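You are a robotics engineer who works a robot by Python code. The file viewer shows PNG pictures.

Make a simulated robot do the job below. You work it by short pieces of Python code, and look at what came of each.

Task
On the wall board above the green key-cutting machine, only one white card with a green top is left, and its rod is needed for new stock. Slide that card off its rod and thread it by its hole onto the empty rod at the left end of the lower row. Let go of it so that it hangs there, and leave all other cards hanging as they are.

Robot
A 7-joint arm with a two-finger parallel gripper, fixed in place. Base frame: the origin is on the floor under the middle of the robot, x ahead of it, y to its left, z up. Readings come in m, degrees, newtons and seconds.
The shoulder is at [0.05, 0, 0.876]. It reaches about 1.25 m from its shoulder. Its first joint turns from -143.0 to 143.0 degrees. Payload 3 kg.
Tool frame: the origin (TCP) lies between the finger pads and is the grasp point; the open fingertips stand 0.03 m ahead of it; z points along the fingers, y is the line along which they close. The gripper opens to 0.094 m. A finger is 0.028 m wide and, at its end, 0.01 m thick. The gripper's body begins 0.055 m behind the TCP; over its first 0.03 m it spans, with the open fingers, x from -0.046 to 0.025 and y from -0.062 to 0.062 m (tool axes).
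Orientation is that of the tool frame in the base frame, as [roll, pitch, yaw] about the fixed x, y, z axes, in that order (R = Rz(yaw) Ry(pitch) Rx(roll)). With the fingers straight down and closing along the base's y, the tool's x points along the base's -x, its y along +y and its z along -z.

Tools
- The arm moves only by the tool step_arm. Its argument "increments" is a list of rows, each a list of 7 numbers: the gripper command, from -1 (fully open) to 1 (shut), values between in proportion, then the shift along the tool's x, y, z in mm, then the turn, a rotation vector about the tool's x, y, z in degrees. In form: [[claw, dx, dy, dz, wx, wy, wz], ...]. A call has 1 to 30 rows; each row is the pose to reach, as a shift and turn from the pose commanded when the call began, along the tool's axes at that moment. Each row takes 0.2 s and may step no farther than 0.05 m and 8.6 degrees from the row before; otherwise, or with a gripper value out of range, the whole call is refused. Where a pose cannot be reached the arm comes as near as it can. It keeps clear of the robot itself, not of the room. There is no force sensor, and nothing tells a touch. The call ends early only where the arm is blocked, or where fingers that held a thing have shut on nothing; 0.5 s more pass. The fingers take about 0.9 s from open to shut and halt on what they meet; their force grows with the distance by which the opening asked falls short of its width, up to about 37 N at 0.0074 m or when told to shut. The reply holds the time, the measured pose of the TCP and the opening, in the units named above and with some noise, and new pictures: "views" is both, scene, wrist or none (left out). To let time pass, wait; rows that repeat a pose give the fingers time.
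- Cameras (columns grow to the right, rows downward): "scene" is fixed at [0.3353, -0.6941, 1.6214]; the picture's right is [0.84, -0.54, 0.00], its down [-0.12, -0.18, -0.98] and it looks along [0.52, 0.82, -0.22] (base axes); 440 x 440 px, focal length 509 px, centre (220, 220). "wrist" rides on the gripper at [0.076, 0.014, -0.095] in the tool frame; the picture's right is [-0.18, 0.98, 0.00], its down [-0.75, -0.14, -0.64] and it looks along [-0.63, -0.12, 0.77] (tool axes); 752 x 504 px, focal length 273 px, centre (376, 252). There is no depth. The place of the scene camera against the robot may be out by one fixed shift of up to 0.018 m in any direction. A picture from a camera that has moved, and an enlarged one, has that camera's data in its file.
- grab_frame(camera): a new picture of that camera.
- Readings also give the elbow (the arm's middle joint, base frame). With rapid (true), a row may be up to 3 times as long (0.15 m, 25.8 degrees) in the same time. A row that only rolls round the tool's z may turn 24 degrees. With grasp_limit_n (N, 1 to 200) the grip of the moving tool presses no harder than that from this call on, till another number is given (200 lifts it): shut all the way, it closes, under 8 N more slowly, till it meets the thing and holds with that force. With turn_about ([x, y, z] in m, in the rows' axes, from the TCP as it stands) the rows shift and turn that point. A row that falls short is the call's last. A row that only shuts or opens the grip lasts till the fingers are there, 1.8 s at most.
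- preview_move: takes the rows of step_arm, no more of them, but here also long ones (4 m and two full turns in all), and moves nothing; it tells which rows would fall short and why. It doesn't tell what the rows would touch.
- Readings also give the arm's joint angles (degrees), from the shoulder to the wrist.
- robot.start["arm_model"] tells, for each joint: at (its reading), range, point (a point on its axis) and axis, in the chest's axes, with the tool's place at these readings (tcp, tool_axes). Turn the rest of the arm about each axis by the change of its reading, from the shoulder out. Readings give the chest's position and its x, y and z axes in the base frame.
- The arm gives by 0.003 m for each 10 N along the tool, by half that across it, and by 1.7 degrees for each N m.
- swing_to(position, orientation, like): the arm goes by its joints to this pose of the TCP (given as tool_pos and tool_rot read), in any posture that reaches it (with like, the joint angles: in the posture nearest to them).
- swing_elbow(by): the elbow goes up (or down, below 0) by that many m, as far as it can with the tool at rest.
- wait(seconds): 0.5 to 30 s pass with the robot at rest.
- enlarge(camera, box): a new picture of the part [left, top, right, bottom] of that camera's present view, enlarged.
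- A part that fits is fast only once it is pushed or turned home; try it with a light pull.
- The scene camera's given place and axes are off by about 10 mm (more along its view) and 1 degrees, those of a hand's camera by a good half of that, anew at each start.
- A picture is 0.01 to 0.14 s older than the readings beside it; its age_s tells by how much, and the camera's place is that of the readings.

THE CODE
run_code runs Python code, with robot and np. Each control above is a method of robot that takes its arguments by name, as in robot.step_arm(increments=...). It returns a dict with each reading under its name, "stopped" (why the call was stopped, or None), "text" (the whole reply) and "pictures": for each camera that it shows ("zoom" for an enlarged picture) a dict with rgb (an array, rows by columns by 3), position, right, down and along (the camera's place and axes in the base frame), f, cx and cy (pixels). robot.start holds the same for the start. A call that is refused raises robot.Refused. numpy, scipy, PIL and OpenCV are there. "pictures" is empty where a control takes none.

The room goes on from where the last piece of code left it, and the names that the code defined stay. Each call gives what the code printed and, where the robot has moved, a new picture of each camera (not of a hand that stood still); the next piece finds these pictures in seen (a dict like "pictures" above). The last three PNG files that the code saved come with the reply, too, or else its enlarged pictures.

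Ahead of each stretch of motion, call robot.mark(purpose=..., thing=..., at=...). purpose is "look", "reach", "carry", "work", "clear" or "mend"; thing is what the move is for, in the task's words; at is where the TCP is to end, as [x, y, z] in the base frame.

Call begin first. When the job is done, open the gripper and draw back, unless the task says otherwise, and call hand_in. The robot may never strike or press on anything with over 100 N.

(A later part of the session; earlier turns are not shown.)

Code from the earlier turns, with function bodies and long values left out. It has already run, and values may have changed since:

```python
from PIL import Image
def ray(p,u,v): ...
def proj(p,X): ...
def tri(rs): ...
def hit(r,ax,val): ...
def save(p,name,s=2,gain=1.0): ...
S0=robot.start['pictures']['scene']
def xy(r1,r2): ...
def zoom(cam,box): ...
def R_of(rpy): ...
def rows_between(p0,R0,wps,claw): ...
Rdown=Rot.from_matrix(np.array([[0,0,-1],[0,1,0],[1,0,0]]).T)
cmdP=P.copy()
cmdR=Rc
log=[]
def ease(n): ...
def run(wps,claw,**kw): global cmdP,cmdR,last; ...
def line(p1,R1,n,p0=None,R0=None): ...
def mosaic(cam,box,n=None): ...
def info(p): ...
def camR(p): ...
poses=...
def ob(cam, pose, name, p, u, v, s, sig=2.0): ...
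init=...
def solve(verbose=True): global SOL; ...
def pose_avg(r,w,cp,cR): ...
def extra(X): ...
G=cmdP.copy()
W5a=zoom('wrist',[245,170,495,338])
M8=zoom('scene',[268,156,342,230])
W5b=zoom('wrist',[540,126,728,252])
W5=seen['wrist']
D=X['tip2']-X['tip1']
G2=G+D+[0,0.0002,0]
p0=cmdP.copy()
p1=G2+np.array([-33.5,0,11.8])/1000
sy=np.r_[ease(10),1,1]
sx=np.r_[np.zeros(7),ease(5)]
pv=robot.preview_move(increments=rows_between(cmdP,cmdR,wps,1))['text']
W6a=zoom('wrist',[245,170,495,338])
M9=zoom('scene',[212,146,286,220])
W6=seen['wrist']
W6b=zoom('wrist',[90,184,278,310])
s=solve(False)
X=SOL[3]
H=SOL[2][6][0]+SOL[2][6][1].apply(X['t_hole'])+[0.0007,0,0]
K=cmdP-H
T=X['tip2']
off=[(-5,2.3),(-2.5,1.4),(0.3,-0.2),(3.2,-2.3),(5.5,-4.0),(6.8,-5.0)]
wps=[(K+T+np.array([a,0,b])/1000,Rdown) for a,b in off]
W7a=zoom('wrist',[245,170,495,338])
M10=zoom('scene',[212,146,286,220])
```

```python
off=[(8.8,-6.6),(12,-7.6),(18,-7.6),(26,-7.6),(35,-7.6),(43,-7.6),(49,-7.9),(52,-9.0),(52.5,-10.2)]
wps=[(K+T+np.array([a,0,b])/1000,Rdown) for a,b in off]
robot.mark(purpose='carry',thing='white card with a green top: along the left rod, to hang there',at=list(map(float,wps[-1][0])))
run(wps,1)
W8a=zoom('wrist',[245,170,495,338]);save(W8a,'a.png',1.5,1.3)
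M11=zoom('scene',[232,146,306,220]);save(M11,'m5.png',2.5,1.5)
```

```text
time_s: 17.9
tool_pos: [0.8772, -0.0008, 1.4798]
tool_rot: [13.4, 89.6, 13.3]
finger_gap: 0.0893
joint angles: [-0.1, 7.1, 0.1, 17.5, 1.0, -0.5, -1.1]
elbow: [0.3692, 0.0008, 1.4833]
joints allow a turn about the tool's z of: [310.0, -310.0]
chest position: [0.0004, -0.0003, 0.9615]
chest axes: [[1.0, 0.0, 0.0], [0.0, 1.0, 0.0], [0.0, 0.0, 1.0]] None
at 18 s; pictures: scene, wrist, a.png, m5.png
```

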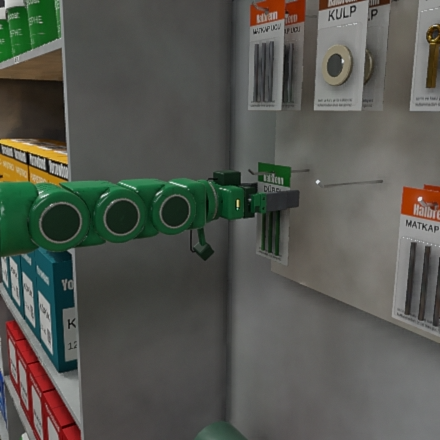

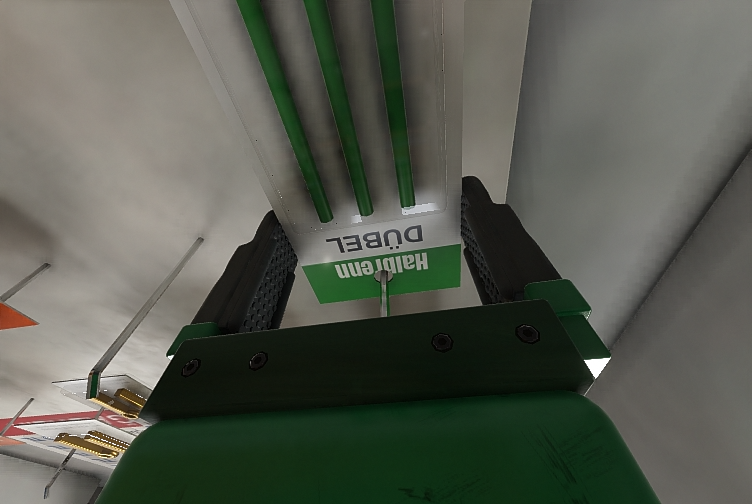

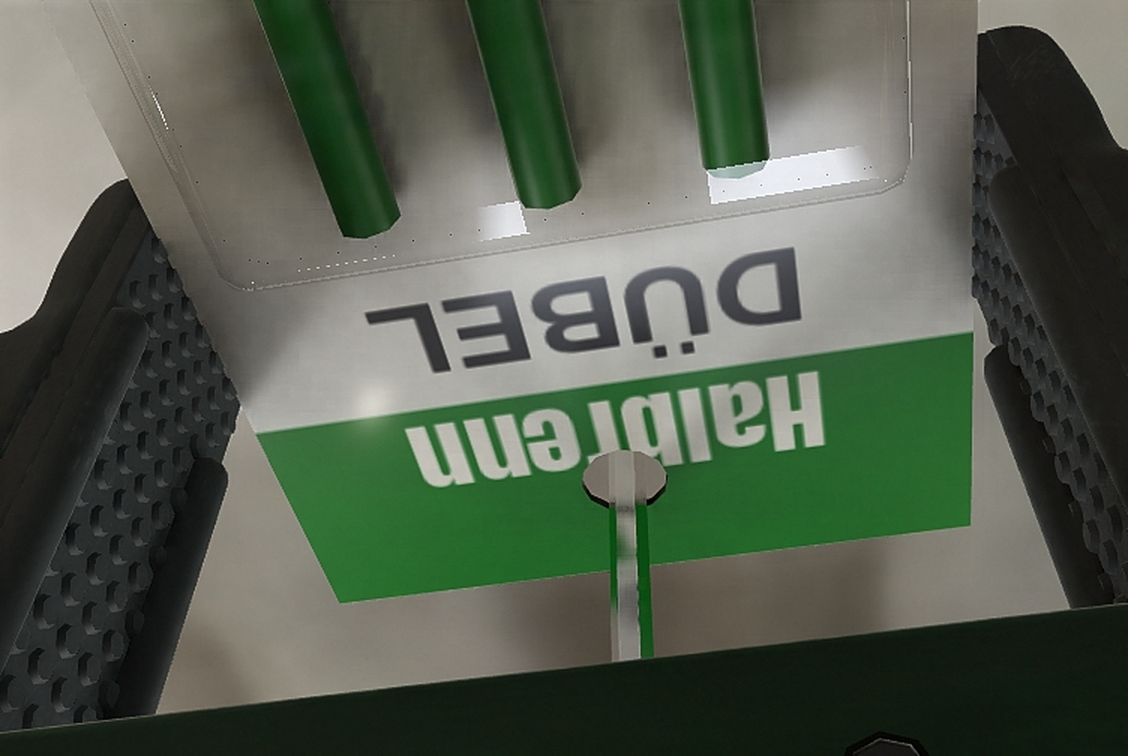

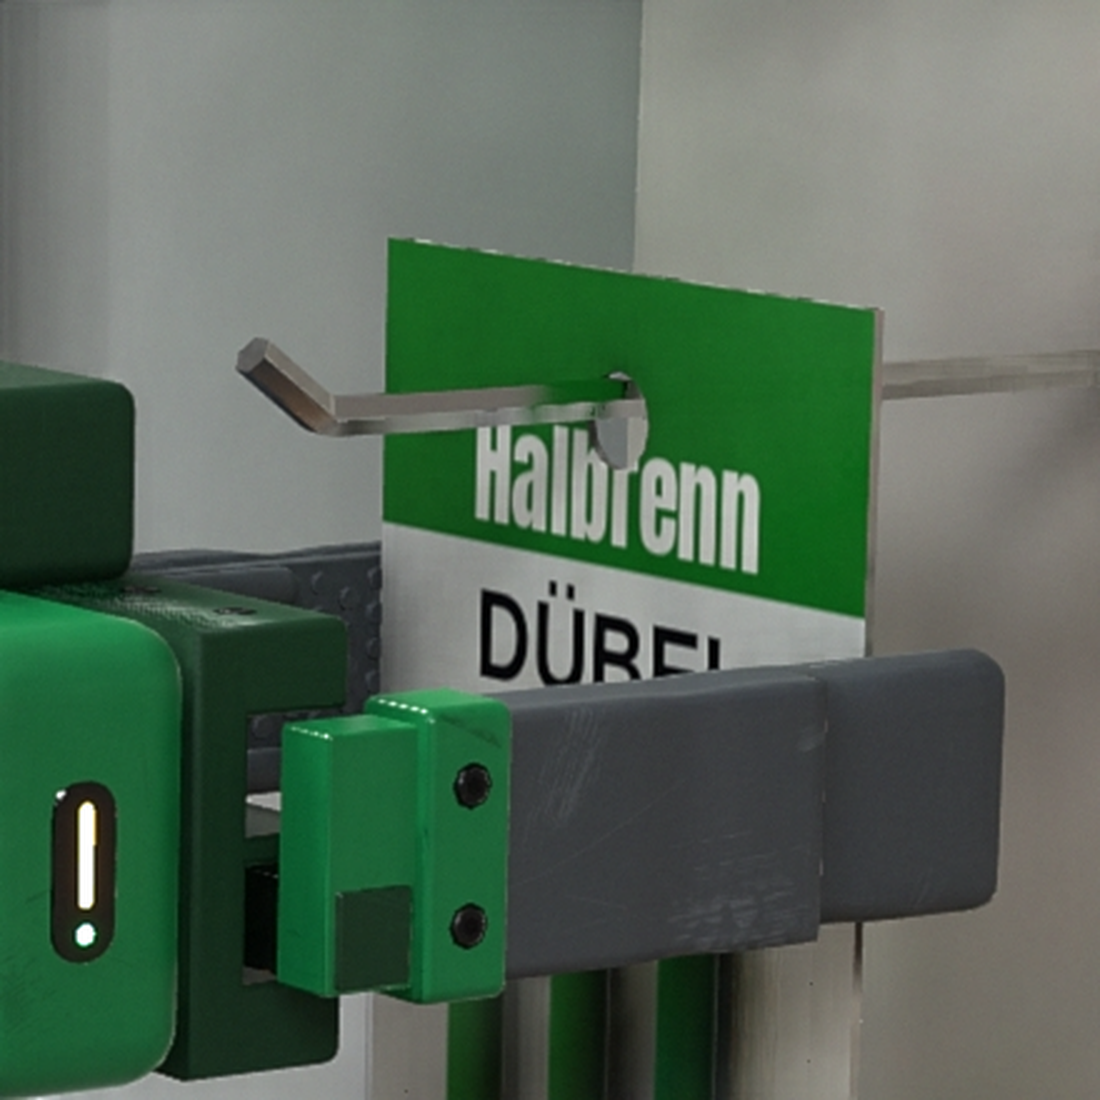

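```python
tgt=cmdP+[-0.16,0,0]
robot.mark(purpose='clear',thing='white card with a green top',at=list(map(float,tgt)))
r=run([(cmdP,cmdR)],-1)
assert r['finger_gap']>0.0933
run(line(tgt,Rdown,10),-1)
M12=mosaic('scene',[240,150,388,298]);save(M12,'m5.png',1.2,1.4)
S9=robot.grab_frame(camera='scene')['pictures']['scene']
Image.fromarray(np.hstack([S0['rgb'],S9['rgb'],np.clip(np.abs(S9['rgb'].astype(int)-S0['rgb'])*3,0,255).astype(np.uint8)])).save('cmp.png')
```

```text
time_s: 18.7
tool_pos: [0.8777, -0.0001, 1.4764]
tool_rot: [-179.0, 89.9, -179.0]
finger_gap: 0.0939
joint angles: [-0.1, 7.2, 0.0, 17.4, 1.0, -0.3, -1.1]
elbow: [0.3679, 0.0025, 1.4839]
joints allow a turn about the tool's z of: [310.0, -310.0]
chest position: [0.0005, -0.0003, 0.9615]
chest axes: [[1.0, 0.0, -0.0001], [0.0, 1.0, 0.0], [0.0001, 0.0, 1.0]] None
time_s: 21.1
tool_pos: [0.7166, -0.0015, 1.4782]
tool_rot: [26.8, 89.9, 26.6]
finger_gap: 0.0939
joint angles: [-0.1, -0.7, 0.2, 25.6, 0.8, -3.4, -1.2]
elbow: [0.2117, -0.0021, 1.5213]
joints allow a turn about the tool's z of: [290.0, -200.0]
chest position: [0.0005, -0.0003, 0.9615]
chest axes: [[1.0, 0.0, -0.0001], [0.0, 1.0, 0.0], [0.0001, 0.0, 1.0]] None
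at 21 s; pictures: scene, wrist, m5.png, cmp.png
```

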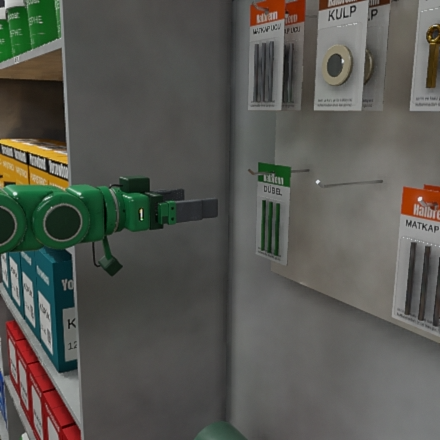

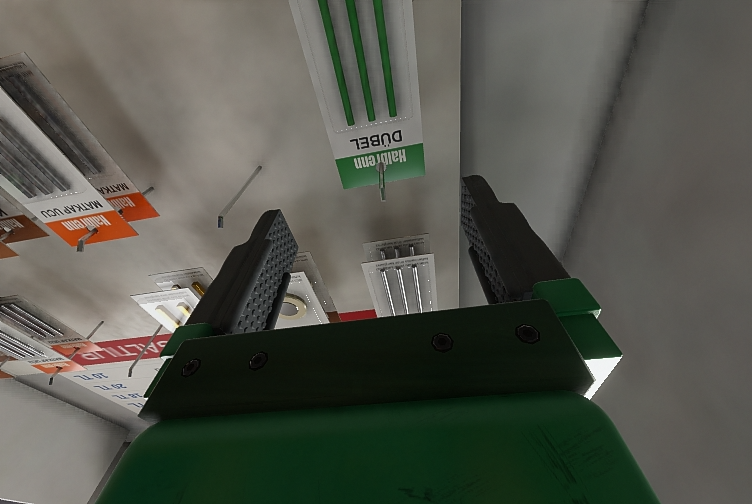

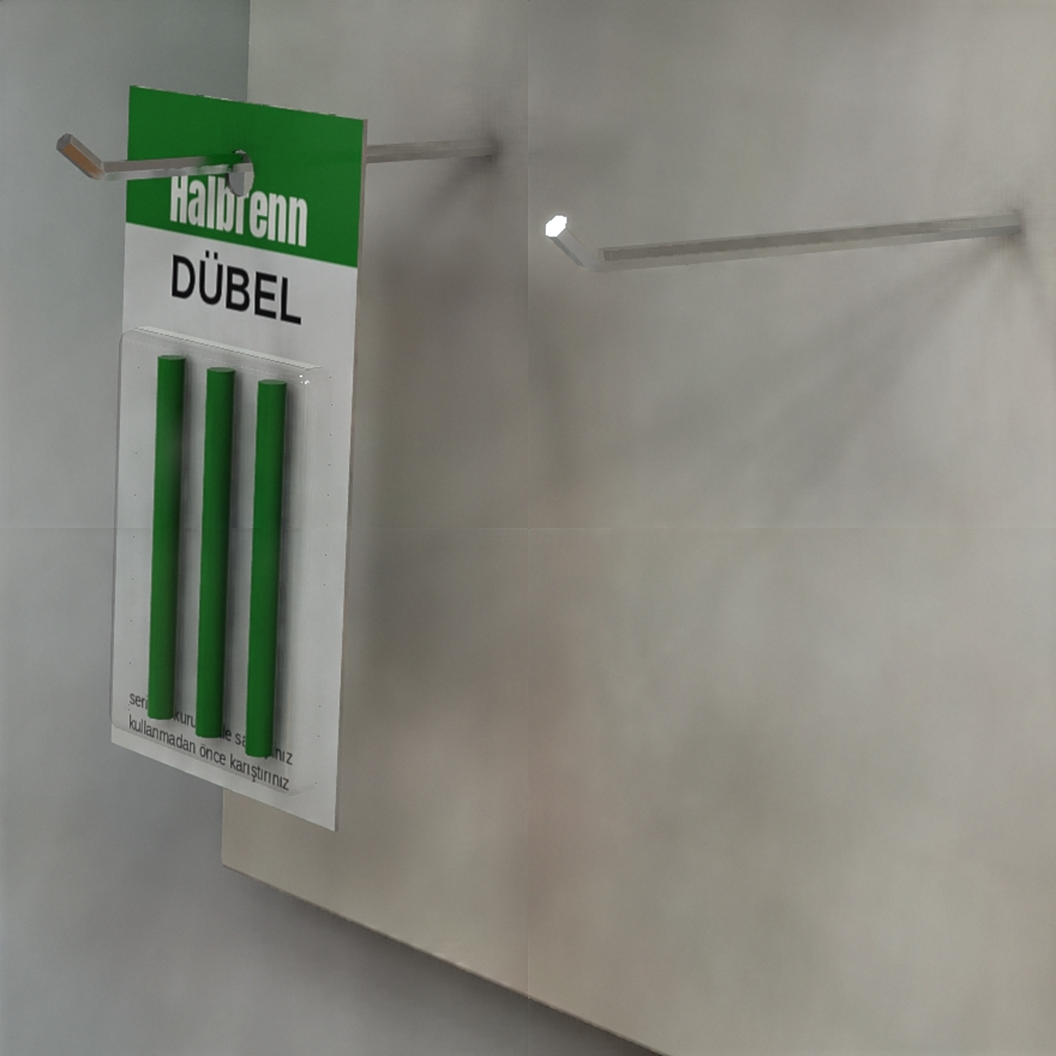

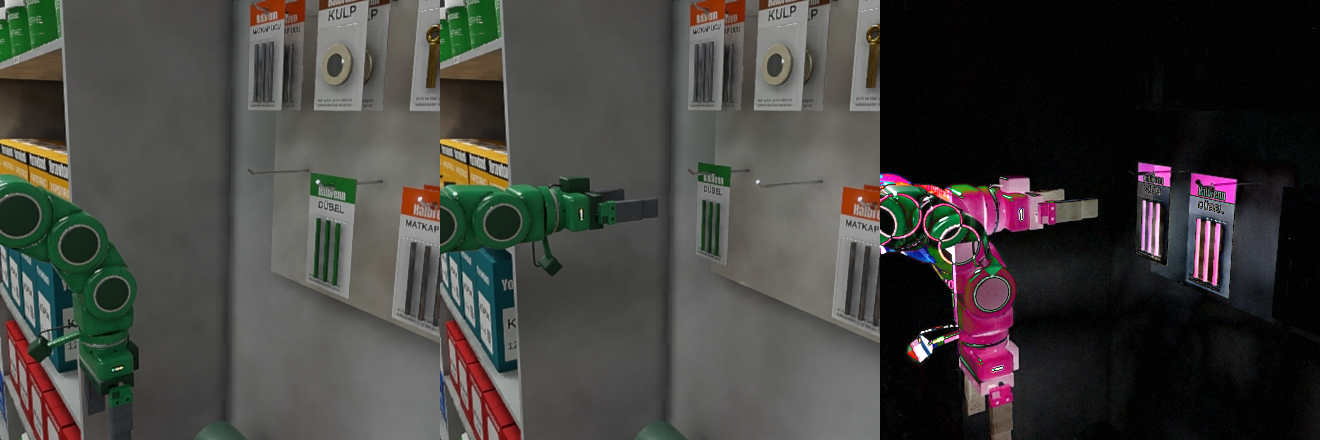

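Request:
hand_in()

```text
Handed in.
```

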